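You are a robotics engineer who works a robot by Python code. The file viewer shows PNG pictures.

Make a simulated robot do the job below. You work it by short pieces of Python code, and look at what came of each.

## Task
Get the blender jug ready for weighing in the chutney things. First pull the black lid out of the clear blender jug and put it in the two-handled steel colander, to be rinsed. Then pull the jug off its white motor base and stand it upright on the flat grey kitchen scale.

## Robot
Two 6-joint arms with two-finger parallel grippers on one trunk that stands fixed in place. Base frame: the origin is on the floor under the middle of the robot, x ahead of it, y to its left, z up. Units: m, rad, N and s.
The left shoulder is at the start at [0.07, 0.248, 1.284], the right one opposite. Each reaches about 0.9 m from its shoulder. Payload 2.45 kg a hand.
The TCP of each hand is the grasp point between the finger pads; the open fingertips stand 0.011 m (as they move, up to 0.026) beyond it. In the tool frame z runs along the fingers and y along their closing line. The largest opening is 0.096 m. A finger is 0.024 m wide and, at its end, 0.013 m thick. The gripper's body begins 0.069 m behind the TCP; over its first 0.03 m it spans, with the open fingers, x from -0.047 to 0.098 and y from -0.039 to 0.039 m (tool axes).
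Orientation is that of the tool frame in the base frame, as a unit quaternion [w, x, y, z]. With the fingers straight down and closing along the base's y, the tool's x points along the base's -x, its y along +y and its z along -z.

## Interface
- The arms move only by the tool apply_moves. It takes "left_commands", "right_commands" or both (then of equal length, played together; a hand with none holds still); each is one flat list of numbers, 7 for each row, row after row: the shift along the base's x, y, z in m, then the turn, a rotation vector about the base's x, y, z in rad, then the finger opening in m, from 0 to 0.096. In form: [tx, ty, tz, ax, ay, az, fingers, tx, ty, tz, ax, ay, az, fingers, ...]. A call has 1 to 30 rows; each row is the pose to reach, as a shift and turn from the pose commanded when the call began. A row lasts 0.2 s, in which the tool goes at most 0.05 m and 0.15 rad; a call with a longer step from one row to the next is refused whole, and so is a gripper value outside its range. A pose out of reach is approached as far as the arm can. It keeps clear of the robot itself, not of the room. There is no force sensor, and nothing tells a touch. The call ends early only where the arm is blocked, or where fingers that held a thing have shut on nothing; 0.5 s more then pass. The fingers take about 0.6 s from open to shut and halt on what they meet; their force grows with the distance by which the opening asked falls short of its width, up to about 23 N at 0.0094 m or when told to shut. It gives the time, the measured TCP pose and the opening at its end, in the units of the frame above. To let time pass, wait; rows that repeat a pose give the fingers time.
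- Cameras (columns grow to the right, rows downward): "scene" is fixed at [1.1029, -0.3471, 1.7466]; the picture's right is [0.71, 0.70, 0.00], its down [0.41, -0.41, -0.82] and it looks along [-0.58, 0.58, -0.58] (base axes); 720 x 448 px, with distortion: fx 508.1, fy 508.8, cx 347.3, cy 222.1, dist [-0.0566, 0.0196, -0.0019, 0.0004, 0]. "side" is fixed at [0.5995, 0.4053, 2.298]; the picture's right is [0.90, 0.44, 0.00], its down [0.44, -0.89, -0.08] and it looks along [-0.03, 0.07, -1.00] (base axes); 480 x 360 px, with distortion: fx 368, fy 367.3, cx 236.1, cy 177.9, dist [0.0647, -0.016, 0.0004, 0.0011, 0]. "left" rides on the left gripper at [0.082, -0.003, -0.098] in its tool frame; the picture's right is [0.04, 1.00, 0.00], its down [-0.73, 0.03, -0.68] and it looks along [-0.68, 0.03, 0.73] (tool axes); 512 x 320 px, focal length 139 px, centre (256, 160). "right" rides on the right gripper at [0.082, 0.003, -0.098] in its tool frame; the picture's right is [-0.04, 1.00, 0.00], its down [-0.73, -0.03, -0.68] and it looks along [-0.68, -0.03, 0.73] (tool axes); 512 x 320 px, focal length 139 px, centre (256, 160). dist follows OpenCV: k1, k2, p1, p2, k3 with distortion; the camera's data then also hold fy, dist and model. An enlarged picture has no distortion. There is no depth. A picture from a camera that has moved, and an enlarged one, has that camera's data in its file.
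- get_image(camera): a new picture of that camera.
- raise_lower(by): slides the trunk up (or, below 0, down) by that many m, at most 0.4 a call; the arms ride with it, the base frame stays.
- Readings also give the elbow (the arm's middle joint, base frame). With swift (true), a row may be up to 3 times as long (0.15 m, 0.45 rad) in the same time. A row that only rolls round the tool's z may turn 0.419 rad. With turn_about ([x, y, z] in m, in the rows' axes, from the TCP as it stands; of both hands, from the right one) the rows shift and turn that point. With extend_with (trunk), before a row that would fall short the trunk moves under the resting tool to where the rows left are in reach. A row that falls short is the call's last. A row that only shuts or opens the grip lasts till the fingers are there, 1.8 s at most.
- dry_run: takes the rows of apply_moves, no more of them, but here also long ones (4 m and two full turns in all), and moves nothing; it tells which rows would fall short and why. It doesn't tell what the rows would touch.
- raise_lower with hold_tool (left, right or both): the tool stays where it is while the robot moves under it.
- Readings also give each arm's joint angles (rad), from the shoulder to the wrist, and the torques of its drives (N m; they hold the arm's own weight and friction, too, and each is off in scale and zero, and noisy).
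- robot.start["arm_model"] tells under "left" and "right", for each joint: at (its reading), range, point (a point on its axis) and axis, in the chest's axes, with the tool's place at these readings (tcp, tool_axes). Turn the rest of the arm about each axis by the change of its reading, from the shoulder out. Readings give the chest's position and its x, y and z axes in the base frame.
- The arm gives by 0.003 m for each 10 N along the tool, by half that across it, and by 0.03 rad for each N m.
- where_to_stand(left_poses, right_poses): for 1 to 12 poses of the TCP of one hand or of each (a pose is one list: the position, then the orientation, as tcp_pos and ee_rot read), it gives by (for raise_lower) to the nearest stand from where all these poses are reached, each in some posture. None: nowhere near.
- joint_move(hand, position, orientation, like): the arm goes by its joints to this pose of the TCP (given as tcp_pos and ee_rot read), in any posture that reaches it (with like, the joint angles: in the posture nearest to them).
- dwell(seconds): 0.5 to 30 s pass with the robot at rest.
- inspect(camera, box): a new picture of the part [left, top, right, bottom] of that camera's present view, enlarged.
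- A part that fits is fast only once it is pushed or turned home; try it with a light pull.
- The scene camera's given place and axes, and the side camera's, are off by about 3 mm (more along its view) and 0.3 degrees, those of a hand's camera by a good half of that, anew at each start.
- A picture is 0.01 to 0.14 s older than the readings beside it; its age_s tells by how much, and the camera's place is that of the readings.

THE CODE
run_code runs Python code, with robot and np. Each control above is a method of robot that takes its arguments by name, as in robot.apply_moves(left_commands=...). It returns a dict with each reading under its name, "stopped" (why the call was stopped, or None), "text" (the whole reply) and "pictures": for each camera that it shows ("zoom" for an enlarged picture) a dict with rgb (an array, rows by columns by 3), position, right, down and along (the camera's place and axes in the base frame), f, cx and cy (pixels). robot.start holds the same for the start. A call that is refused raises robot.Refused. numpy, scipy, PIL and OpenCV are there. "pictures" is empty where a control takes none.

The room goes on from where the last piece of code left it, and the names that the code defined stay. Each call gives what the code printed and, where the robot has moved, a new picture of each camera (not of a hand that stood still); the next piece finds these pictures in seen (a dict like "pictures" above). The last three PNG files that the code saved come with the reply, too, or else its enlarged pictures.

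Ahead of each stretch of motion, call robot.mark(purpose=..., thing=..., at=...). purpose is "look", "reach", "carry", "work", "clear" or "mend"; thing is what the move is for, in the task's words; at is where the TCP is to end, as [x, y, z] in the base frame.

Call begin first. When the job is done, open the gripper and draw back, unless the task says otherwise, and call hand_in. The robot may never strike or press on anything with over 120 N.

Request:
begin()

```text
The code runs in /workdir/runs/start0.
time: 0.0
left_tcp_pos: [0.5642, 0.2498, 1.3205]
left_ee_rot: [-0.001, 0.0, 1.0, 0.0]
left_gripper_width: 0.0958
left_joint angles: [2.707, 0.0, 0.0, 1.501, 0.0, -1.203, 0.0]
left_joint torques: [18.05, 0.3, 1.73, -7.2, -0.06, 0.0, 0.12]
left_elbow: [0.257, 0.2482, 1.6123]
right_tcp_pos: [0.5633, -0.2471, 1.323]
right_ee_rot: [-0.001, 0.0, 1.0, 0.0]
right_gripper_width: 0.096
right_joint angles: [2.709, 0.0, 0.0, 1.496, 0.0, -1.21, 0.0]
right_joint torques: [17.82, -1.83, -2.99, -7.34, -0.09, -0.05, 0.21]
right_elbow: [0.2552, -0.2486, 1.6094]
trunk travel left (down, up): [-0.769, 0.071]
chest position: [0.0055, -0.0002, 1.2827]
chest axes: [[1.0, 0.0, -0.0037], [0.0, 1.0, 0.0], [0.0037, 0.0, 1.0]]
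at 0 s; pictures: scene, right, left, side
```

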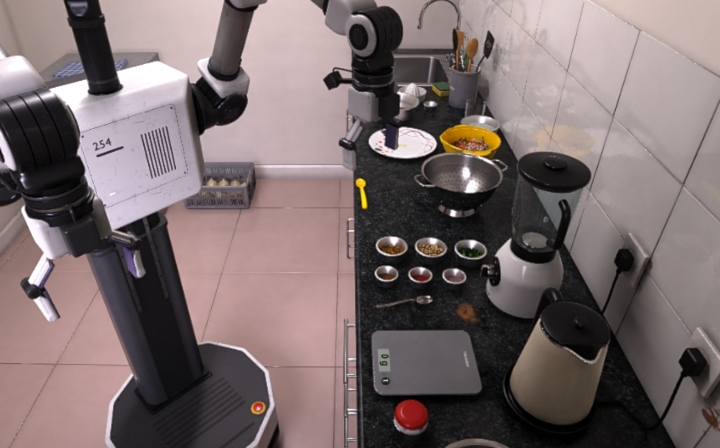

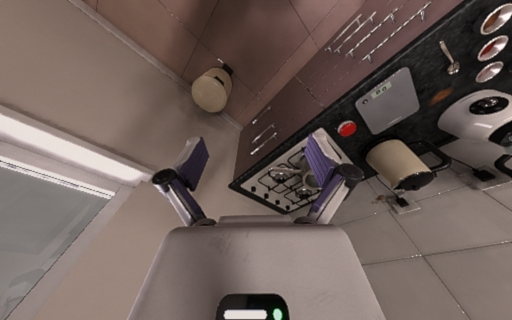

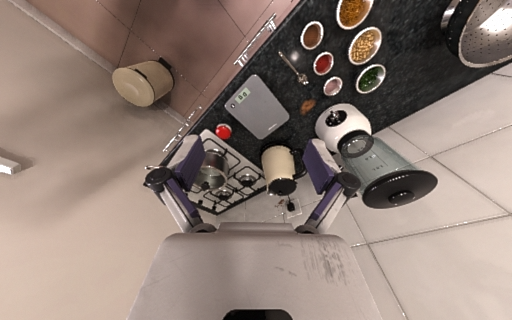

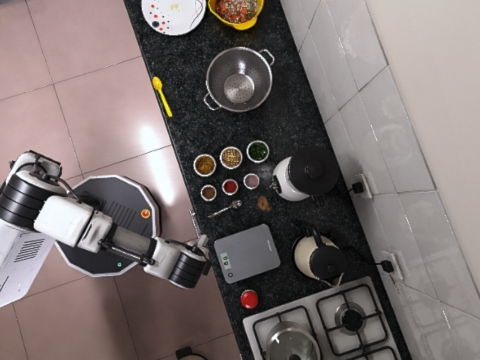

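```python
import json
print(robot.start.keys())
print(robot.start['arm_model'])
for k,p in robot.start['pictures'].items(): print(k,{a:b for a,b in p.items() if a!='rgb'})
z1=robot.inspect(camera='scene',box=[460,130,640,330])
z2=robot.inspect(camera='side',box=[260,130,360,215])
z3=robot.inspect(camera='left',box=[305,90,455,220])
for z in (z1,z2,z3):
    p=z['pictures']['zoom'];print(p['rgb'].shape,{a:b for a,b in p.items() if a!='rgb'})
```

```text
dict_keys(['stopped', 'text', 'time', 'left_tcp_pos', 'left_ee_rot', 'left_gripper_width', 'left_joint angles', 'left_joint torques', 'left_elbow', 'right_tcp_pos', 'right_ee_rot', 'right_gripper_width', 'right_joint angles', 'right_joint torques', 'right_elbow', 'trunk travel left (down, up)', 'chest position', 'chest axes', 'pictures', 'arm_model'])
{'left': {'at': [2.70648, 0.0, 0.0, 1.50116, 0.0, -1.20271, 0.0], 'range': [[-1.15192, 2.96706], [-0.40143, 2.56563], [0.0, 0.0], [0.03491, 2.51327], [-2.86234, 2.86234], [-2.00713, 2.00713], [-3.00197, 3.00197]], 'point': [[0.0652, 0.1759, 0.0005], [0.0652, 0.2482, 0.0005], [0.1124, 0.2482, 0.1029], [0.2505, 0.2482, 0.3289], [0.3546, 0.2482, 0.3226], [0.5526, 0.2482, 0.2477], [0.5529, 0.2482, 0.1927]], 'axis': [[0.0, -1.0, 0.0], [-0.9084, 0.0, 0.4182], [0.0, 0.0, 0.0], [0.0, 1.0, 0.0], [-0.9353, 0.0, 0.3539], [0.0, -1.0, 0.0], [-0.0064, 0.0, 1.0]], 'slides': [False, False, False, False, False, False, False], 'tcp': [0.5539, 0.2482, 0.0411], 'tool_axes': [[-1.0, 0.0, -0.0064], [0.0, 1.0, 0.0], [0.0064, 0.0, -1.0]]}, 'right': {'at': [2.70823, 0.0, 0.0, 1.49592, 0.0, -1.20951, 0.0], 'range': [[-1.15192, 2.96706], [-0.40143, 2.56563], [0.0, 0.0], [0.03491, 2.51327], [-2.86234, 2.86234], [-2.00713, 2.00713], [-3.00197, 3.00197]], 'point': [[0.0652, -0.176, 0.0005], [0.0652, -0.2483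, 0.0005], [0.1122, -0.2483, 0.103], [0.25, -0.2483, 0.3292], [0.3541, -0.2483, 0.3237], [0.5525, -0.2483, 0.2502], [0.5529, -0.2483, 0.1952]], 'axis': [[0.0, -1.0, 0.0], [0.9091, 0.0, -0.4166], [0.0, 0.0, 0.0], [0.0, 1.0, 0.0001], [0.9377, 0.0, -0.3474], [0.0, -1.0, 0.0], [0.0065, 0.0, -1.0]], 'slides': [False, False, False, False, False, False, False], 'tcp': [0.5539, -0.2483, 0.0436], 'tool_axes': [[-1.0, 0.0, -0.0065], [0.0, 1.0, 0.0], [0.0065, 0.0, -1.0]]}}
scene {'position': array([ 1.1029, -0.3471,  1.7466]), 'right': array([0.7095, 0.7047, 0.    ]), 'down': array([ 0.4073, -0.41  , -0.8161]), 'along': array([-0.5751,  0.579 , -0.5779]), 'f': 508.1, 'cx': 347.3, 'cy': 222.1, 'fy': 508.8, 'dist': array([-0.0566,  0.0196, -0.0019,  0.0004,  0.    ]), 'model': 'radial', 'age_s': 0.032}
right {'position': array([ 0.4821, -0.2455,  1.4204]), 'right': array([ 3.950e-02,  9.992e-01, -2.000e-04]), 'down': array([ 0.7341, -0.0288,  0.6784]), 'along': array([ 0.6778, -0.0269, -0.7347]), 'f': 138.6, 'cx': 256.0, 'cy': 160.0, 'age_s': 0.023}
left {'position': array([0.4824, 0.2452, 1.4193]), 'right': array([-4.130e-02,  9.991e-01,  8.000e-04]), 'down': array([0.7339, 0.0297, 0.6787]), 'along': array([ 0.6781,  0.0286, -0.7345]), 'f': 138.6, 'cx': 256.0, 'cy': 160.0, 'age_s': 0.035}
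side {'position': array([0.5995, 0.4053, 2.298 ]), 'right': array([0.8962, 0.4437, 0.    ]), 'down': array([ 0.4424, -0.8935, -0.0777]), 'along': array([-0.0345,  0.0696, -0.997 ]), 'f': 368.0, 'cx': 236.1, 'cy': 177.9, 'fy': 367.3, 'dist': array([ 0.0647, -0.016 ,  0.0004,  0.0011,  0.    ]), 'model': 'radial', 'age_s': 0.053}
(450, 720, 3) {'position': array([ 1.1029, -0.3471,  1.7466]), 'right': array([0.7095, 0.7047, 0.    ]), 'down': array([ 0.4073, -0.41  , -0.8161]), 'along': array([-0.5751,  0.579 , -0.5779]), 'f': 1123.7, 'cx': -95.1, 'cy': 206.0, 'age_s': 0.032}
(358, 480, 3) {'position': array([0.5995, 0.4053, 2.298 ]), 'right': array([0.8962, 0.4437, 0.    ]), 'down': array([ 0.4424, -0.8935, -0.0777]), 'along': array([-0.0345,  0.0696, -0.997 ]), 'f': 1551.0, 'cx': -69.4, 'cy': 201.7, 'age_s': 0.053}
(320, 512, 3) {'position': array([0.4824, 0.2452, 1.4193]), 'right': array([-4.130e-02,  9.991e-01,  8.000e-04]), 'down': array([0.7339, 0.0297, 0.6787]), 'along': array([ 0.6781,  0.0286, -0.7345]), 'f': 341.1, 'cx': -49.2, 'cy': 172.3, 'age_s': 0.035}
at 0 s; pictures: 002_zoom.png, 003_zoom.png, 004_zoom.png
```

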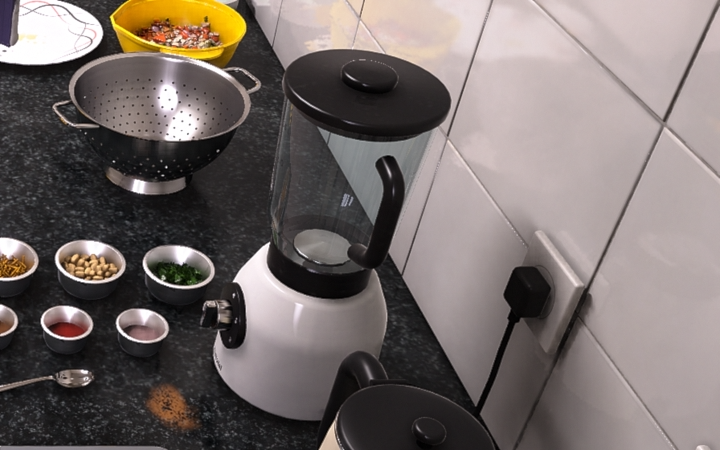

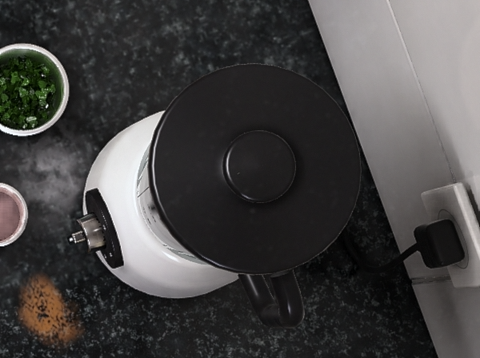

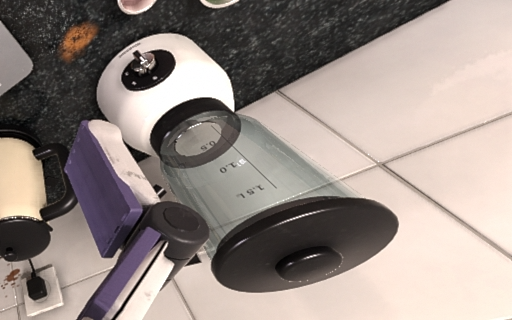

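```python
import cv2
from PIL import Image, ImageDraw
from scipy.spatial.transform import Rotation as Rot
from scipy.optimize import least_squares
def ray(p,u,v):
    if 'dist' in p:
        K=np.array([[p['f'],0,p['cx']],[0,p.get('fy',p['f']),p['cy']],[0,0,1.]])
        x,y=cv2.undistortPoints(np.array([[[u,v]]],float),K,p['dist'])[0,0]
    else: x,y=(u-p['cx'])/p['f'],(v-p['cy'])/p['f']
    d=p['along']+x*p['right']+y*p['down']; return p['position'],d/np.linalg.norm(d)
def proj(p,X):
    X=np.atleast_2d(np.array(X,float));d=X-p['position']
    c=np.stack([d@p['right'],d@p['down'],d@p['along']],1)
    K=np.array([[p['f'],0,p['cx']],[0,p.get('fy',p['f']),p['cy']],[0,0,1.]])
    return cv2.projectPoints(c,np.zeros(3),np.zeros(3),K,p.get('dist',np.zeros(5)))[0][:,0]
def onz(p,u,v,z):
    o,d=ray(p,u,v);return o+d*(z-o[2])/d[2]
def tri(*obs):
    A=np.zeros((3,3));b=np.zeros(3);R=[]
    for p,u,v in obs:
        o,d=ray(p,u,v);M=np.eye(3)-np.outer(d,d);A+=M;b+=M@o;R.append((M,o))
    X=np.linalg.solve(A,b);return X.round(4),[round(float(np.linalg.norm(M@(X-o))),4) for M,o in R]
def zoom(cam,box): return robot.inspect(camera=cam,box=box)['pictures']['zoom']
Z1,Z2,Z3=[z['pictures']['zoom'] for z in (z1,z2,z3)]
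print('knob',tri((Z1,370,72),(Z2,260,165),(Z3,311,267)))
print('lid',tri((Z1,367,88),(Z2,256,169)))
A1=zoom('scene',[495,142,615,217]); A2=zoom('scene',[485,195,605,270]); A3=zoom('side',[275,140,355,205])
```

```text
knob (array([0.7569, 0.6035, 1.2441]), [0.0064, 0.004, 0.0033])
lid (array([0.7584, 0.602 , 1.2322]), [0.0049, 0.0049])
at 0 s; pictures: 005_zoom.png, 006_zoom.png, 007_zoom.png
```

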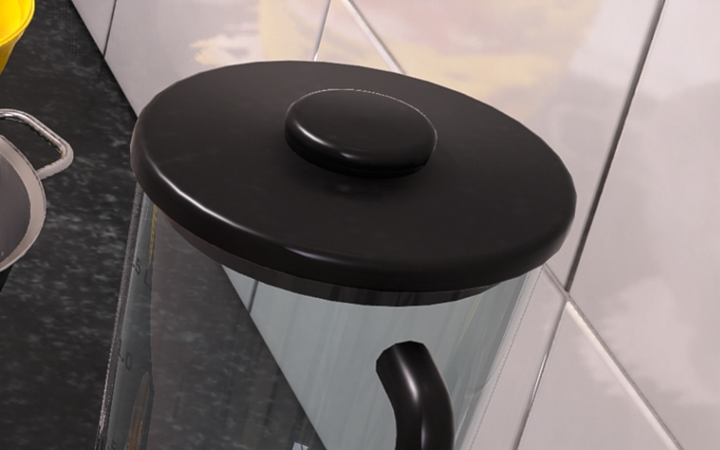

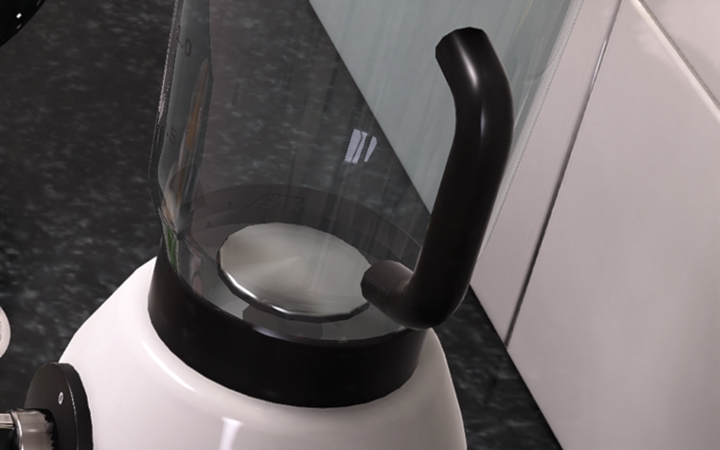

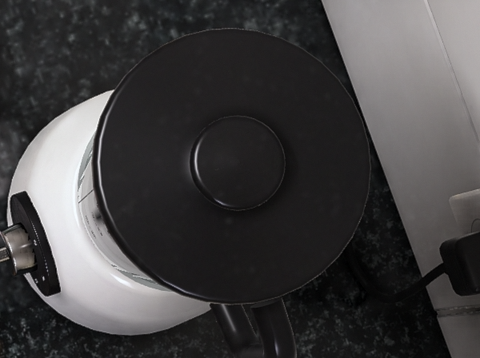

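```python
B1=zoom('scene',[350,300,530,440]); B2=zoom('side',[190,190,310,315]); B3=zoom('left',[205,55,325,150])
```

```text
at 0 s; pictures: 008_zoom.png, 009_zoom.png, 010_zoom.png
```

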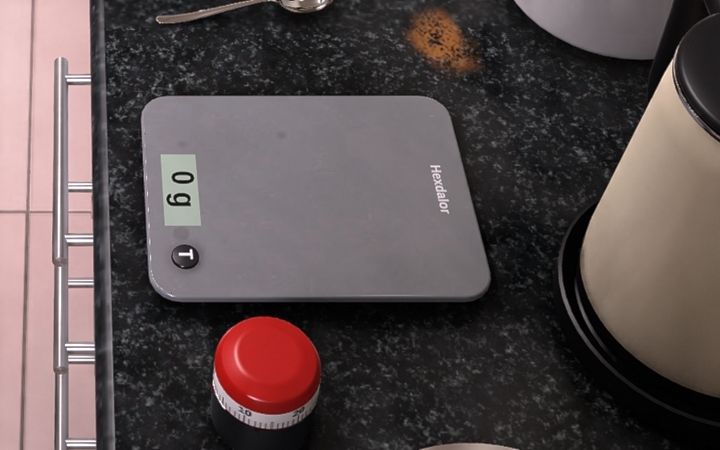

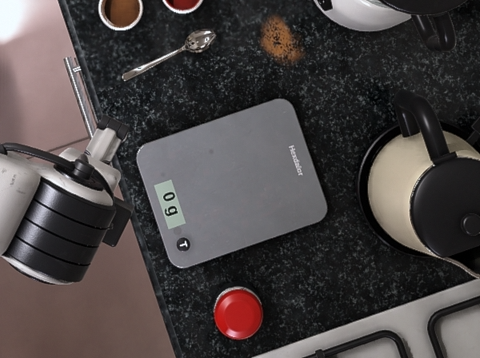

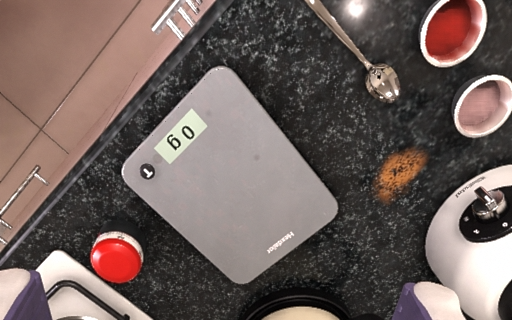

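```python
C1=zoom('scene',[400,140,520,225]); C2=zoom('side',[190,35,290,120]); C3=zoom('right',[400,60,512,190])
```

```text
at 0 s; pictures: 011_zoom.png, 012_zoom.png, 013_zoom.png
```

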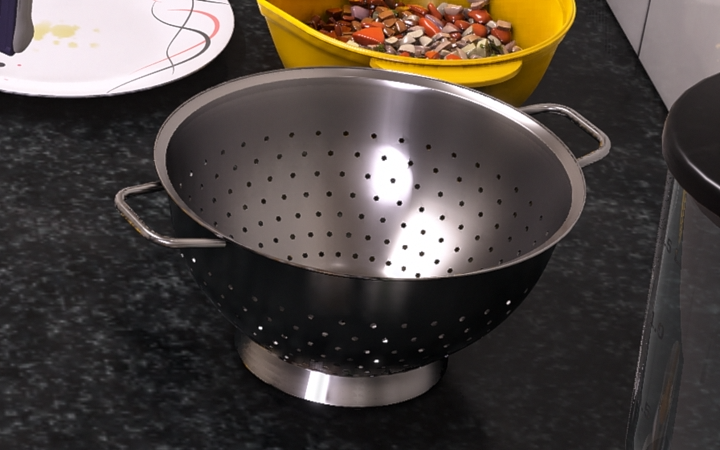

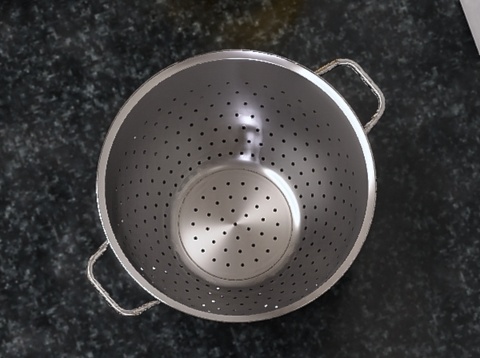

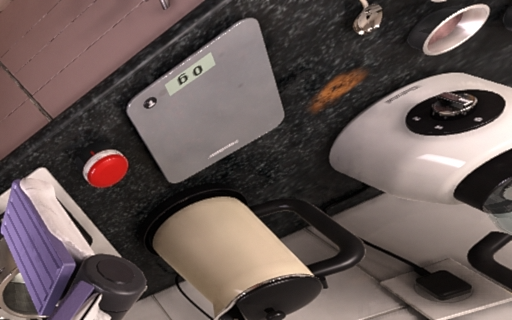

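```python
D1=zoom('scene',[365,225,515,325]); D2=zoom('side',[180,130,290,220]); D3=zoom('left',[270,0,400,120])
```

```text
at 0 s; pictures: 014_zoom.png, 015_zoom.png, 016_zoom.png
```

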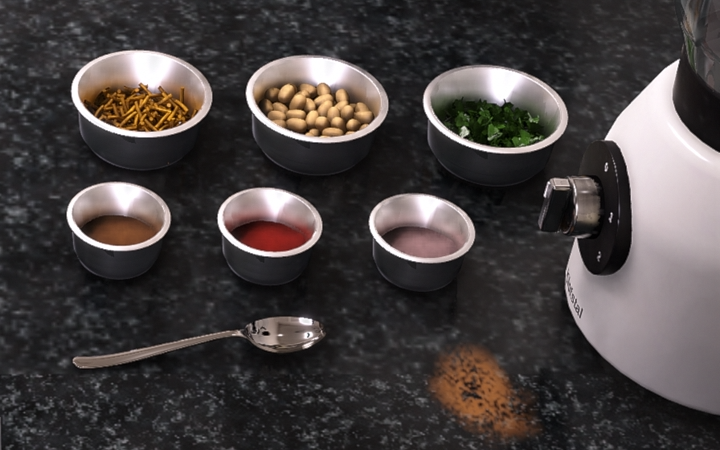

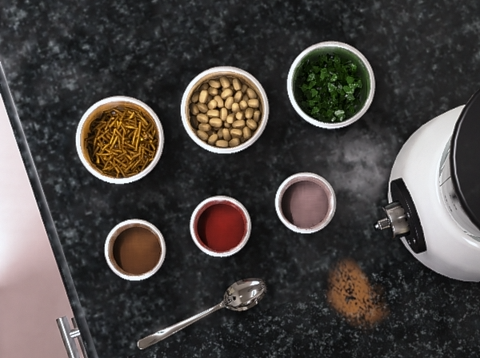

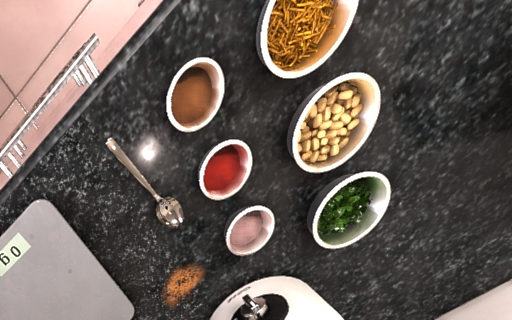

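```python
for n,c in dict(Z1='scene',Z2='side',Z3='left',A1='scene',A2='scene',A3='side',B1='scene',B2='side',B3='left',C1='scene',C2='side',C3='right',D1='scene',D2='side',D3='left').items(): globals()[n]['cam']=c
pts={
'T':[(B1,185,255),(B2,183,244),(B3,147,171),(C3,151,102)],
'd1':[(B1,161,154),(B2,154,185),(B3,193,108),(C3,208,56)],
'd2':[(B1,196,154),(B2,172,180),(B3,207,125),(C3,216,77)],
'd3':[(B1,201,226),(B2,184,223),(B3,169,164),(C3,171,97)],
'd4':[(B1,165,226),(B2,167,229),(B3,154,147),(C3,164,78)],
'spot':[(B1,281,135),(B2,214,151),(B3,257,157)],
'hex':[(B1,440,190),(B2,296,161),(B3,280,243),(C3,224,150)],
'spoon':[(D1,74,362),(D2,138,345),(D3,108,140)],
'b1':[(D1,119,216),(D2,135,249),(D3,196,94)],
'b2':[(D1,270,221),(D2,220.5,226),(D3,226,170)],
'b3':[(D1,422,228),(D2,305.5,203),(D3,251,231)],
'b5':[(D1,317,99),(D2,225,110),(D3,337,123)],
'b6':[(D1,495,109),(D2,331,85),(D3,352,210)],
'knob':[(A1,362,121),(A3,239,162),(Z3,311,268)],
}
for k,o in pts.items(): print(k,tri(*o))
cams=['scene','side','left','right']
def adj(p,c):
    q=dict(p);R=Rot.from_rotvec(c[3:]).as_matrix()
    q['position']=p['position']+c[:3]
    for a in('right','down','along'): q[a]=R@p[a]
    return q
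def res(x):
    C={c:x[6*i:6*i+6] for i,c in enumerate(cams)};r=[]
    for c in cams:
        s=1 if c in('scene','side') else .6
        r+=list(C[c][:3]/(.003*s))+list(C[c][3:]/(.004*s))
    for i,(k,o) in enumerate(pts.items()):
        X=x[24+3*i:27+3*i]
        for p,u,v in o: r+=list((proj(adj(p,C[p['cam']]),X)[0]-[u,v])/(2.5 if k=='knob' else 1.))
    return np.array(r)
x0=np.r_[np.zeros(24),np.concatenate([tri(*o)[0] for o in pts.values()])]
s=least_squares(res,x0);CC={c:s.x[6*i:6*i+6] for i,c in enumerate(cams)}
print(s.cost,CC)
for i,k in enumerate(pts): print(k,s.x[24+3*i:27+3*i].round(4))
def cal(p): return adj(p,CC[p['cam']])
```

```text
T (array([0.6944, 0.1666, 0.8836]), [0.0067, 0.0016, 0.0026, 0.0047])
d1 (array([0.6281, 0.218 , 0.8826]), [0.0068, 0.0033, 0.0012, 0.0061])
d2 (array([0.6476, 0.234 , 0.8903]), [0.0039, 0.0047, 0.0064, 0.0089])
d3 (array([0.6857, 0.1918, 0.8841]), [0.0065, 0.0038, 0.0022, 0.0033])
d4 (array([0.6665, 0.1753, 0.8779]), [0.0092, 0.002, 0.0043, 0.0088])
spot (array([0.676 , 0.292 , 0.8861]), [0.0038, 0.0005, 0.004])
hex (array([0.7809, 0.3296, 0.8827]), [0.0061, 0.0028, 0.0019, 0.0031])
spoon (array([0.5274, 0.3248, 0.873 ]), [0.0055, 0.003, 0.0038])
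b1 (array([0.4846, 0.4074, 0.8991]), [0.0064, 0.0026, 0.0043])
b2 (array([0.5483, 0.4636, 0.899 ]), [0.0066, 0.0029, 0.0042])
b3 (array([0.6117, 0.5203, 0.8976]), [0.0067, 0.0034, 0.0037])
b5 (array([0.5022, 0.5661, 0.9034]), [0.0073, 0.0029, 0.0045])
b6 (array([0.583 , 0.6336, 0.9022]), [0.0077, 0.0035, 0.0045])
knob (array([0.7572, 0.6029, 1.2448]), [0.0062, 0.004, 0.0032])
90.85916868474281 {'scene': array([-0.00037485, -0.00084248, -0.00211505, -0.00327177, -0.00132597,
        0.00648545]), 'side': array([ 0.00053781, -0.00080081,  0.00090649, -0.00017297, -0.00116699,
        0.00077243]), 'left': array([ 0.00060736,  0.00034702, -0.0012574 ,  0.00043617, -0.00016866,
       -0.00219071]), 'right': array([-6.66022329e-04,  2.44569072e-04,  1.69248622e-03,  7.59399950e-04,
        7.06043081e-05,  7.50796334e-04])}
T [0.6946 0.1651 0.8831]
d1 [0.6279 0.2161 0.8822]
d2 [0.6466 0.2317 0.8863]
d3 [0.6861 0.1903 0.8824]
d4 [0.6674 0.1745 0.8787]
spot [0.6755 0.2891 0.8821]
hex [0.7807 0.3276 0.8823]
spoon [0.5268 0.3226 0.8668]
b1 [0.4838 0.4056 0.8933]
b2 [0.5478 0.4615 0.8946]
b3 [0.6113 0.5181 0.8939]
b5 [0.5013 0.5642 0.899 ]
b6 [0.5825 0.6312 0.8993]
knob [0.7557 0.5998 1.2435]
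at 0 s; pictures: none, as the robot has not moved
```

```python
def circ(obs,x0,fix=None):
    def f(x):
        r=[]
        for p,L in obs:
            for u,v in L: r.append(np.linalg.norm(onz(cal(p),u,v,x[2])[:2]-x[:2])-x[3])
        if fix is not None: r+=list((x[:2]-fix)*10)
        return r
    s=least_squares(f,x0);return s.x.round(4),np.abs(s.fun).max().round(4)
print('lid',circ([(A1,[(131,150),(150,105),(200,74),(290,61),(400,75),(500,113),(560,163),(577,208),(555,255),(490,283),(420,288),(300,271),(200,229),(148,187)]),(A3,[(225,27),(300,46),(350,96),(371,165),(350,238),(300,287),(240,304),(165,289),(112,237),(93,168),(110,95),(160,46)]),(Z3,[(398,226),(370,200),(330,196),(260,214),(213,258),(228,287),(270,293),(340,277),(385,248)])],[.756,.6,1.22,.07]))
print('knob',circ([(A1,[(285,125),(298,99),(345,89),(400,101),(430,121),(437,141),(420,169),(375,178),(320,166),(292,147)]),(A3,[(238,115),(272,129),(286,162),(272,196),(238,211),(204,197),(190,163),(204,129)]),(Z3,[(342,260),(322,247),(295,253),(276,271),(295,283),(325,276)])],[.756,.6,1.24,.025]))
print('col rim',circ([(C1,[(154,148),(180,106),(250,75),(340,67),(450,83),(540,123),(586,190),(560,240),(480,271),(400,279),(300,267),(225,240),(172,195)]),(C2,[(238,49),(310,68),(360,120),(377,185),(355,260),(300,308),(238,322),(170,305),(115,252),(96,187),(115,115),(170,66)])],[.4,.8,.98,.12]))
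print('col in bottom',circ([(C2,[(235,168),(293,224),(236,281),(178,225)])],[.4,.8,.89,.05],fix=None))
print('base',circ([(Z1,[(214,352),(222,381),(250,406),(285,418),(318,420)]),(A3,[(8,210),(20,265),(55,312),(110,334),(170,328),(205,313)]),(Z3,[(98,90),(110,62),(140,40),(175,33),(195,42)])],[.756,.6,.86,.09]))
print('collar bot',circ([(A2,[(149,310),(165,348),(220,387),(300,406),(360,403),(410,380)])],[.756,.6,1.0,.06],fix=np.array([.7557,.5998])))
print('collar top',circ([(A2,[(160,245),(180,283),(235,322),(310,341),(370,339),(280,184),(220,188)])],[.756,.6,1.0,.06],fix=np.array([.7557,.5998])))
for p,L in ((B1,[(138,96),(441,97),(497,298),(149,298)]),(B2,[(132,149),(289,94),(332,218),(174,273)])):
    print([onz(cal(p),u,v,.882).round(3) for u,v in L])
E1=zoom('side',[290,170,350,215]);E1['cam']='side'
E2=zoom('right',[452,125,512,195]);E2['cam']='right'
E3=zoom('side',[260,110,420,300]);E3['cam']='side'
```

```text
lid (array([0.7555, 0.5995, 1.2252, 0.0775]), np.float64(0.0167))
knob (array([0.7562, 0.5994, 1.2396, 0.0285]), np.float64(0.0069))
col rim (array([0.4062, 0.8239, 0.9888, 0.12  ]), np.float64(0.0015))
col in bottom (array([0.6   , 0.4045, 2.2989, 0.    ]), np.float64(0.0))
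base (array([0.7565, 0.5993, 0.8753, 0.0845]), np.float64(0.0027))
collar bot (array([0.7557, 0.5998, 1.0139, 0.0513]), np.float64(0.001))
collar top (array([0.7557, 0.5998, 1.0451, 0.0512]), np.float64(0.0016))
[array([0.579, 0.244, 0.882]), array([0.734, 0.398, 0.882]), array([0.855, 0.281, 0.882]), array([0.7  , 0.125, 0.882])]
[array([0.58 , 0.245, 0.882]), array([0.734, 0.402, 0.882]), array([0.856, 0.282, 0.882]), array([0.701, 0.126, 0.882])]
at 0 s; pictures: 017_zoom.png, 018_zoom.png, 019_zoom.png
```

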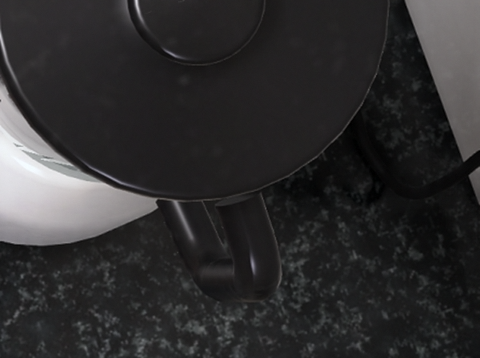

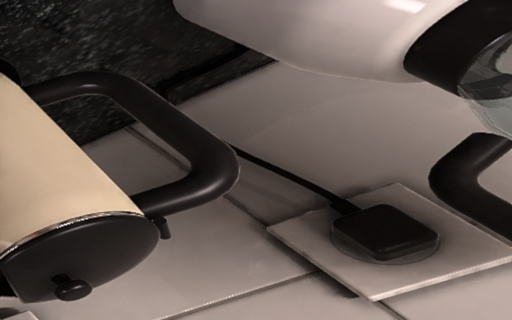

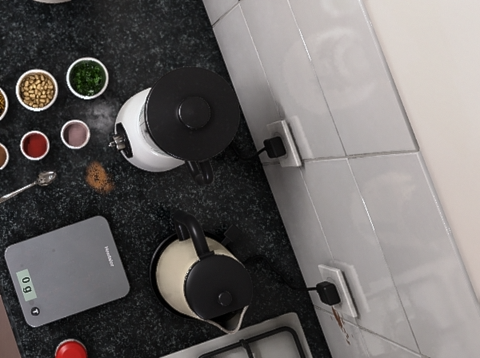

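```python
ctr=np.array([.756,.5997])
print('h top attach',tri((cal(A2),461,45),(cal(E1),238,195)))
print('h low attach',tri((cal(A2),382,283),(cal(E1),178,198)))
print('h low corner',tri((cal(A2),432,305),(cal(E1),220,280),(cal(E2),455,185)))
print('h up corner',tri((cal(A2),484,110),(cal(E1),256,272)))
n=np.array([.7071,.7071,0])
for u,v in [(213,30),(290,250),(310,320)]: X=onz(cal(E3),u,v,.862);print('wall',X,X@n)
S0=dict(robot.start['pictures']['side'],cam='side')
for u,v in [(125,5),(172,140),(240,355)]: X=onz(cal(S0),u,v,.862);print('edge',X,X@n)
print('kettle knob',tri((cal(Z1),429,428),(cal(E3),225,298),(cal(E2),73,291)))
print('kettle handle top',tri((cal(Z1),360,362),(cal(E3),190,222),(cal(E2),222,175)))
F1=zoom('scene',[0,205,160,330]);F2=zoom('scene',[315,60,435,160]);F3=zoom('right',[140,110,372,240])
```

```text
h top attach (array([0.8087, 0.5477, 1.1935]), [0.0003, 0.0003])
h low attach (array([0.806 , 0.5487, 1.0899]), [0.0009, 0.0009])
h low corner (array([0.8307, 0.5259, 1.1066]), [0.0003, 0.0031, 0.0034])
h up corner (array([0.8287, 0.5253, 1.1875]), [0.0001, 0.0001])
wall [0.77254838 0.84459556 0.862     ] 1.1434824825303396
wall [1.10817875 0.50285907 0.862     ] 1.1391648467081588
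wall [1.20345355 0.39348314 0.862     ] 1.1291939283854733
edge [-0.1541658   0.92870176  0.862     ] 0.5476743762270814
edge [0.25902945 0.52668089 0.862     ] 0.5555757871998782
edge [ 0.85916331 -0.08288925  0.862     ] 0.5489033847952385
kettle knob (array([0.9576, 0.365 , 1.1004]), [0.0013, 0.0015, 0.0014])
kettle handle top (array([0.8651, 0.4555, 1.0513]), [0.0021, 0.0037, 0.0022])
at 0 s; pictures: 020_zoom.png, 021_zoom.png, 022_zoom.png
```

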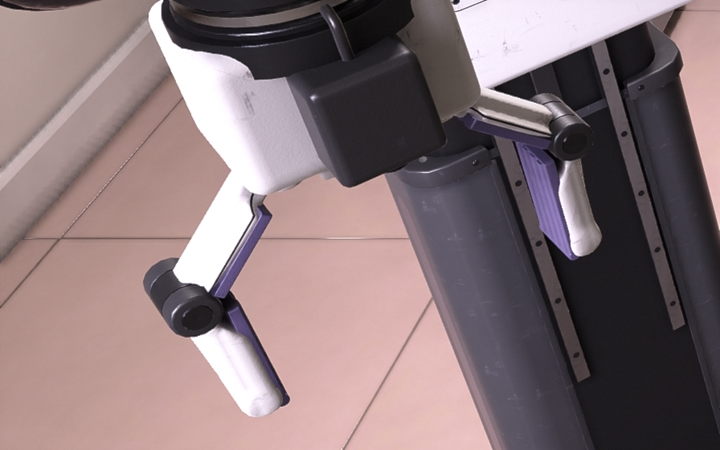

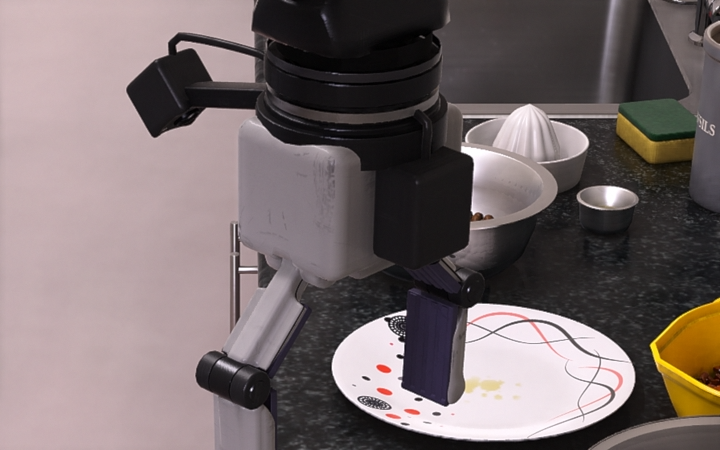

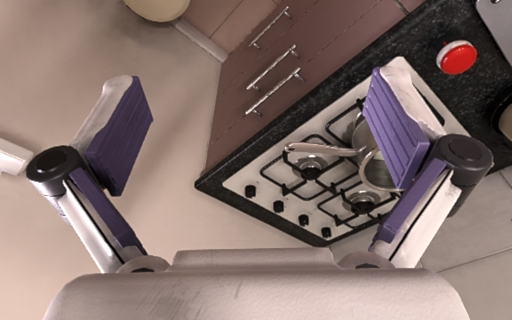

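```python
def q2R(q): return Rot.from_quat([q[1],q[2],q[3],q[0]]).as_matrix()
def R2q(R): q=Rot.from_matrix(R).as_quat();return [q[3],q[0],q[1],q[2]]
Rr=q2R(robot.start['right_ee_rot']);pr=np.array(robot.start['right_tcp_pos'])
for u,v,y in [(136,75,-.048),(153,118,-.048),(119,196,-.048),(90,152,-.048),(375,67,.048),(362,108,.048),(399,188,.048),(427,142,.048)]:
    o,d=ray(F3,u,v);o=Rr.T@(o-pr);d=Rr.T@d;print((o+d*(y-o[1])/d[1]).round(4))
for u,v in [(52,162),(463,148),(28,168),(493,160)]:
    o,d=ray(F3,u,v);o=Rr.T@(o-pr);d=Rr.T@d;print('knuckle',(o+d*(.015-o[0])/d[0]).round(4))
# silhouette -> (r,z) at closest horizontal approach
def sil(p,u,v):
    o,d=ray(cal(p),u,v);t=(ctr-o[:2])@d[:2]/(d[:2]@d[:2]);X=o+t*d;return round(np.linalg.norm(X[:2]-ctr),4),round(X[2],4)
for p,u,v in [(A1,136,185),(A1,98,445),(A2,176,5),(A2,150,170),(A2,160,235),(A2,149,305),(A2,583,5),(A2,505,190),(A1,543,268),(A1,455,445),(A1,131,150),(A1,577,208),(A1,285,125),(A1,437,141),(Z3,276,272),(Z3,342,259),(Z3,398,226),(Z3,212,268)]: print(u,v,sil(p,u,v))
hd=np.array([.7071,-.7071,0]);ht=np.array([.7071,.7071,0]);c3=np.r_[ctr,0]
def overlay(p,rings,name,extra=None,sc=2):
    im=Image.fromarray(p['rgb']).resize((p['rgb'].shape[1]*sc,p['rgb'].shape[0]*sc),Image.BICUBIC)
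    im=Image.fromarray((255*(np.array(im)/255.)**.55).astype(np.uint8));dr=ImageDraw.Draw(im)
    a=np.linspace(0,2*np.pi,60)
    for cx,cy,z,r in rings:
        for u,v in proj(cal(p),np.c_[cx+r*np.cos(a),cy+r*np.sin(a),z+0*a])*sc: dr.ellipse([u-1,v-1,u+1,v+1],fill='red')
    if extra is not None:
        for u,v in proj(cal(p),extra)*sc: dr.ellipse([u-2,v-2,u+2,v+2],fill='lime')
    im.save(name)
rings=[(*ctr,1.24,.0258),(*ctr,1.229,.074),(*ctr,1.221,.075)]
overlay(A1,rings,'o1.png');overlay(Z3,rings,'o2.png');overlay(A3,rings,'o3.png')
```

```text
[ 0.0168 -0.048   0.0044]
[-0.0068 -0.048   0.0058]
[-0.0039 -0.048  -0.0375]
[ 0.0191 -0.048  -0.0385]
[0.0118 0.048  0.0122]
[-0.0122  0.048   0.0148]
[-0.0087  0.048  -0.0334]
[ 0.0169  0.048  -0.036 ]
knuckle [ 0.015  -0.0612 -0.0382]
knuckle [ 0.015   0.0584 -0.037 ]
knuckle [ 0.015  -0.0672 -0.0403]
knuckle [ 0.015   0.0642 -0.0417]
136 185 (np.float64(0.0692), np.float64(1.2041))
98 445 (np.float64(0.062), np.float64(1.0905))
176 5 (np.float64(0.0655), np.float64(1.1473))
150 170 (np.float64(0.0614), np.float64(1.0724))
160 235 (np.float64(0.0523), np.float64(1.043))
149 305 (np.float64(0.0503), np.float64(1.0086))
583 5 (np.float64(0.068), np.float64(1.1833))
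505 190 (np.float64(0.062), np.float64(1.1007))
543 268 (np.float64(0.0692), np.float64(1.2046))
455 445 (np.float64(0.0593), np.float64(1.1259))
131 150 (np.float64(0.0735), np.float64(1.2179))
577 208 (np.float64(0.0736), np.float64(1.23))
285 125 (np.float64(0.0246), np.float64(1.237))
437 141 (np.float64(0.0248), np.float64(1.2422))
276 272 (np.float64(0.0254), np.float64(1.2354))
342 259 (np.float64(0.0222), np.float64(1.2439))
398 226 (np.float64(0.0674), np.float64(1.2376))
212 268 (np.float64(0.0718), np.float64(1.2133))
at 0 s; pictures: o1.png, o2.png, o3.png
```

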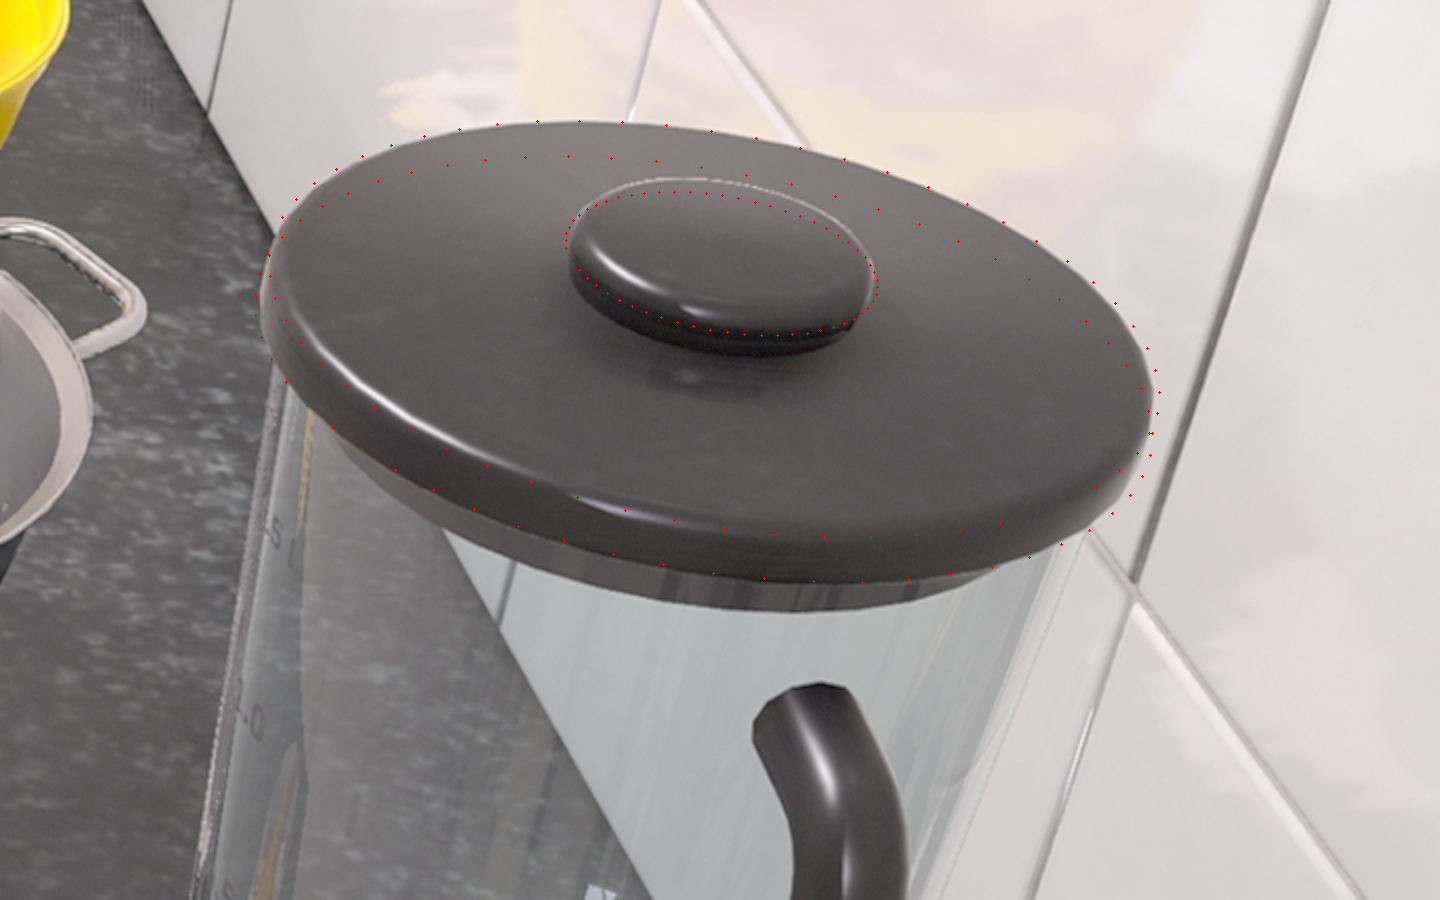

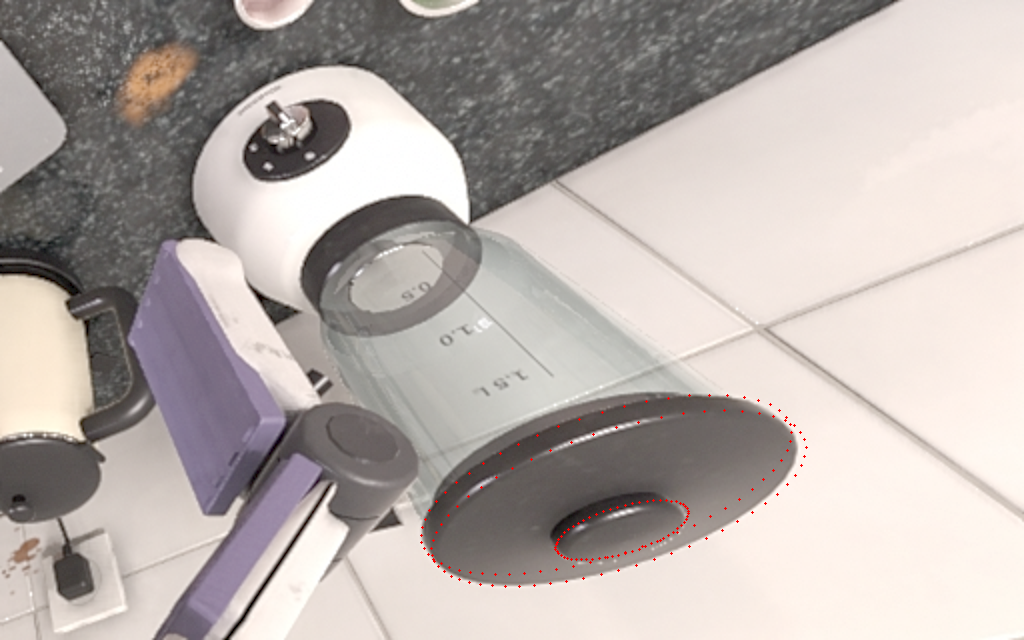

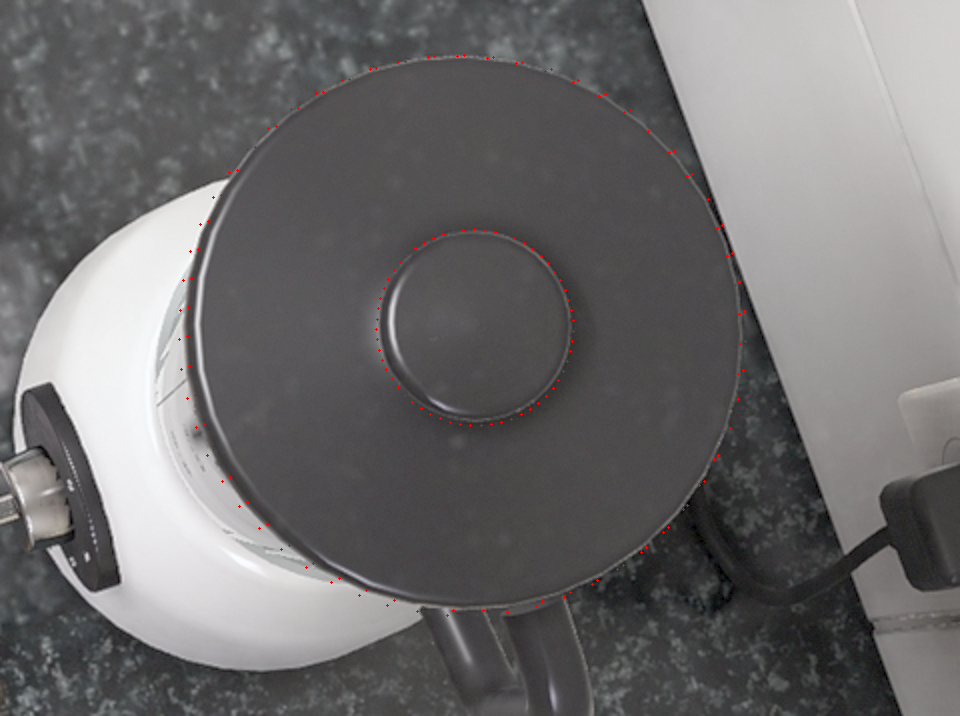

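```python
print('plug',circ([(A1,[(172,225),(220,264),(290,290),(390,306),(450,301),(495,287)])],[.756,.6,1.2,.06],fix=ctr))
print('flange bot',circ([(A1,[(140,180),(160,210),(222,253),(300,277),(420,291),(500,283),(545,263)])],[.756,.6,1.2,.06],fix=ctr))
col=np.array([.4062,.8239])
print('foot',circ([(C1,[(238,357),(265,385),(310,402),(350,406),(400,400),(435,383)])],[.4,.82,.86,.06],fix=col))
print('foot top',circ([(C1,[(242,340),(280,362),(330,375),(380,376),(420,368)])],[.4,.82,.86,.06],fix=col))
print('in bottom',circ([(C2,[(235,168),(293,224),(236,281),(178,225)])],[.4,.8,.89,.05],fix=col))
# envelope of silhouette rays
zs=np.arange(.875,.995,.01);env=np.full(len(zs),1.)
for u,v in [(170,200),(172,230),(185,268),(210,305),(235,330),(556,246),(545,275),(520,308),(485,337),(450,355)]:
    r=np.array([np.linalg.norm(onz(cal(C1),u,v,z)[:2]-col) for z in zs]);env=np.minimum(env,r)
print(np.c_[zs,env].round(4))
M=robot.start['arm_model']['left']
chest=np.array(robot.start['chest position']);CA=np.array(robot.start['chest axes']).T
def fk(q,ch=None):
    ch=chest if ch is None else ch
    R=np.eye(3);t=np.zeros(3);P=[]
    for i in range(7):
        p=np.array(M['point'][i]);P.append(ch+CA@(R@p+t))
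        Ri=Rot.from_rotvec(np.array(M['axis'][i])*(q[i]-M['at'][i])).as_matrix()
        t=R@(p-Ri@p)+t;R=R@Ri
    return ch+CA@(R@np.array(M['tcp'])+t),CA@R@np.array(M['tool_axes']).T,P
idx=[0,1,3,4,5,6];rg=np.array(M['range'])
def ik(p,R,q0,ch=None):
    def f(x):
        q=np.zeros(7);q[idx]=x;a,B,_=fk(q,ch);return np.r_[a-p,.3*Rot.from_matrix(B@R.T).as_rotvec()]
    s=least_squares(f,np.clip(np.array(q0)[idx],rg[idx,0]+1e-4,rg[idx,1]-1e-4),bounds=(rg[idx,0],rg[idx,1]));q=np.zeros(7);q[idx]=s.x;return q,np.linalg.norm(s.fun)
R0=np.diag([-1.,1,-1])
def ori(az,tilt): return Rot.from_euler('z',az,degrees=True).as_matrix()@Rot.from_euler('y',-tilt,degrees=True).as_matrix()@R0
q0=robot.start['left_joint angles'];print(fk(q0)[0])
for th in (26,28,30,32,35,40):
    R=ori(27,th);p=np.r_[ctr,1.24]-.016*R[:,2]
    for dz in (0,.05):
        q,e=ik(p+[0,0,dz],R,q0);print(th,dz,q.round(2),round(e,4))
for az,th in [(45,60),(45,50),(50,60),(55,65),(45,75)]:
    R=ori(az,th);p=c3+.1*hd+[0,0,1.14]
    q,e=ik(p,R,q0);print('handle',az,th,q.round(2),round(e,4))
for az in (30,45,60): q,e=ik(np.r_[col,.95],ori(az,18),q0);print('col',q.round(2),e)
```

```text
plug (array([0.756 , 0.5997, 1.2071, 0.0622]), np.float64(0.0008))
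flange bot (array([0.756 , 0.5997, 1.2188, 0.0727]), np.float64(0.0017))
foot (array([0.4062, 0.8239, 0.8659, 0.0621]), np.float64(0.0019))
foot top (array([0.4062, 0.8239, 0.8938, 0.0728]), np.float64(0.0024))
in bottom (array([0.4062, 0.8239, 0.8817, 0.0532]), np.float64(0.0004))
[[0.875  0.0626]
 [0.885  0.0659]
 [0.895  0.072 ]
 [0.905  0.0807]
 [0.915  0.0903]
 [0.925  0.0981]
 [0.935  0.1031]
 [0.945  0.106 ]
 [0.955  0.1078]
 [0.965  0.1089]
 [0.975  0.1127]
 [0.985  0.1189]]
[0.55951812 0.248      1.32205298]
26 0 [ 1.92  0.46  0.    0.18 -0.16 -1.25  0.01] 0.0008
26 0.05 [ 1.99  0.45  0.    0.18 -0.19 -1.3   0.02] 0.0116
28 0 [ 2.06  0.47  0.    0.46 -0.24 -1.06  0.06] 0.0
28 0.05 [ 1.99  0.45  0.    0.18 -0.19 -1.27  0.02] 0.0052
30 0 [ 2.12  0.48  0.    0.59 -0.29 -0.96  0.09] 0.0
30 0.05 [ 2.05  0.46  0.    0.3  -0.23 -1.18  0.03] 0.0
32 0 [ 2.16  0.49  0.    0.68 -0.33 -0.87  0.12] 0.0
32 0.05 [ 2.15  0.47  0.    0.5  -0.29 -1.04  0.08] 0.0
35 0 [ 2.22  0.5   0.    0.8  -0.4  -0.76  0.18] 0.0
35 0.05 [ 2.23  0.48  0.    0.67 -0.36 -0.9   0.13] 0.0
40 0 [ 2.28  0.52  0.    0.95 -0.53 -0.6   0.29] 0.0
40 0.05 [ 2.31  0.49  0.    0.85 -0.48 -0.72  0.22] 0.0
handle 45 60 [ 1.91  0.26  0.    0.87 -1.55 -0.51  1.75] 0.0
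handle 45 50 [ 1.89  0.27  0.    0.71 -0.97 -0.56  1.19] 0.0
handle 50 60 [ 1.88  0.24  0.    0.79 -1.43 -0.6   1.69] 0.0
handle 55 65 [ 1.83  0.21  0.    0.74 -1.52 -0.7   1.82] 0.0
handle 45 75 [ 1.88  0.25  0.    0.97 -2.15 -0.68  2.34] 0.0
col [ 2.27  1.34  0.    1.05 -0.82 -0.63 -0.17] 3.2005953755946102e-15
col [ 2.28  1.33  0.    1.09 -1.02 -0.62  0.27] 2.6617840143241775e-12
col [ 2.24  1.28  0.    1.11 -1.1  -0.63  0.64] 1.4795693595465302e-14
at 0 s; pictures: none, as the robot has not moved
```

```python
from scipy.interpolate import PchipInterpolator
cmd=dict(p=np.array(robot.start['left_tcp_pos']),R=q2R(robot.start['left_ee_rot']),g=.096)
def plan(wps,v=.035,w=.1,nmin=2):
    P=[np.r_[np.zeros(6),cmd['g']]]
    for p,R,g in wps: P.append(np.r_[np.array(p)-cmd['p'],Rot.from_matrix(R@cmd['R'].T).as_rotvec(),g])
    P=np.array(P);d=np.diff(P,axis=0)
    L=np.maximum(np.maximum(np.linalg.norm(d[:,:3],axis=1)/v,np.linalg.norm(d[:,3:6],axis=1)/w),1e-3)
    s=np.r_[0,np.cumsum(L)];f=PchipInterpolator(s,P)
    n=max(nmin,int(np.ceil(s[-1]))+(3 if s[-1]>4 else 1))
    k=np.arange(n);sp=np.minimum(1,np.minimum(k+1,n-k)/4.)
    return f(np.cumsum(sp)/sp.sum()*s[-1])
def poses(rows): return [(cmd['p']+r[:3],Rot.from_rotvec(r[3:6]).as_matrix()@cmd['R']) for r in rows]
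def flat(rows):
    rows=np.array(rows,float);rows[:,6]=rows[:,6].clip(0,.096);return [float(x) for x in rows.ravel()]
def run(rows,**kw):
    global last,chest,CA
    last=robot.apply_moves(left_commands=flat(rows),**kw)
    p,R=poses(np.array(rows,float))[-1];cmd.update(p=p,R=R,g=rows[-1][6])
    chest=np.array(last['chest position']);CA=np.array(last['chest axes']).T
    print('stopped',last['stopped'])
    for k in ('time','left_tcp_pos','left_gripper_width','left_joint angles','left_joint torques','chest position'): print(k,last[k])
    print('err',(np.array(last['left_tcp_pos'])-p).round(4),Rot.from_matrix(q2R(last['left_ee_rot'])@R.T).as_rotvec().round(4))
    if last['stopped']: print(last['text'])
def dry(rows): print(len(rows),robot.dry_run(left_commands=flat(rows))['text'])
Rk=ori(27,32);uk=np.array([np.cos(np.radians(27)),np.sin(np.radians(27)),0])
pk=np.r_[ctr,1.233]-.003*uk-Rk@[.012,0,.024]
pre=pk+[0,0,.03]-.012*uk
rows=plan([(pre,Rk,.07)]);print(pk,pre);dry(rows)
robot.mark(purpose='reach',thing='black lid',at=pre.tolist())
run(rows)
```

```text
[0.7510625  0.59718422 1.25971219] [0.74037042 0.59173633 1.28971219]
15 every row is in reach
stopped None
time 4.5
left_tcp_pos [0.737, 0.5905, 1.2915]
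left_gripper_width 0.0688
left_joint angles [2.269, 0.485, 0.0, 0.754, -0.389, -0.906, 0.155]
left_joint torques [22.75, -6.52, 2.0, -7.97, -0.07, 0.65, 0.05]
chest position [0.0053, 0.0019, 1.2842]
err [-0.0034 -0.0012  0.0018] [ 0.0009  0.0024 -0.0004]
at 4 s; pictures: scene, left, side
```

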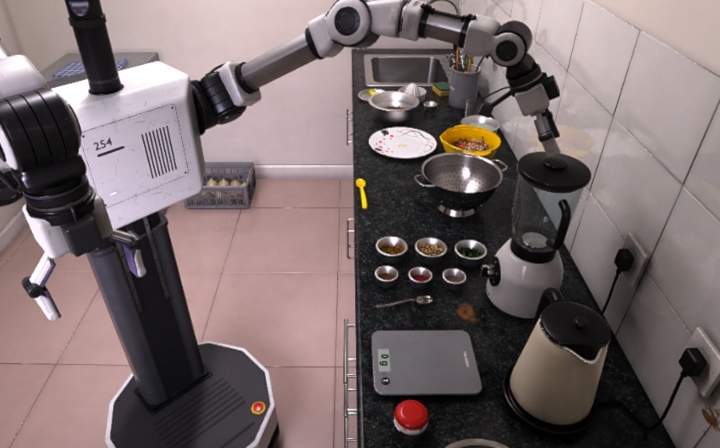

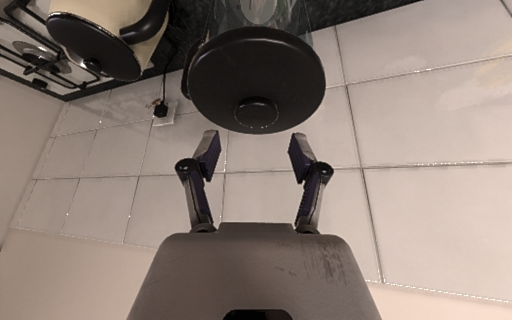

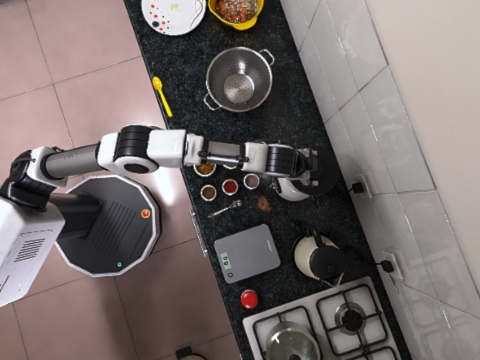

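```python
def zoom(cam,box): return dict(robot.inspect(camera=cam,box=box)['pictures']['zoom'],cam=cam)
G1=zoom('scene',[490,105,610,180]);G2=zoom('left',[170,75,340,185])
def padpts(e=.022,w=None):
    w=last['left_gripper_width'] if w is None else w
    R=q2R(last['left_ee_rot']);p=np.array(last['left_tcp_pos'])
    return np.array([p+R@[x,y*w/2,z] for x in(-.012,.012) for y in(-1,1) for z in (e,e-.046)])
rings=[(*ctr,1.242,.0248),(*ctr,1.236,.0248),(*ctr,1.229,.0725),(*ctr,1.219,.073)]
overlay(G1,rings,'o1.png',padpts());overlay(G2,rings,'o2.png',padpts())
```

```text
at 4 s; pictures: o1.png, o2.png
```

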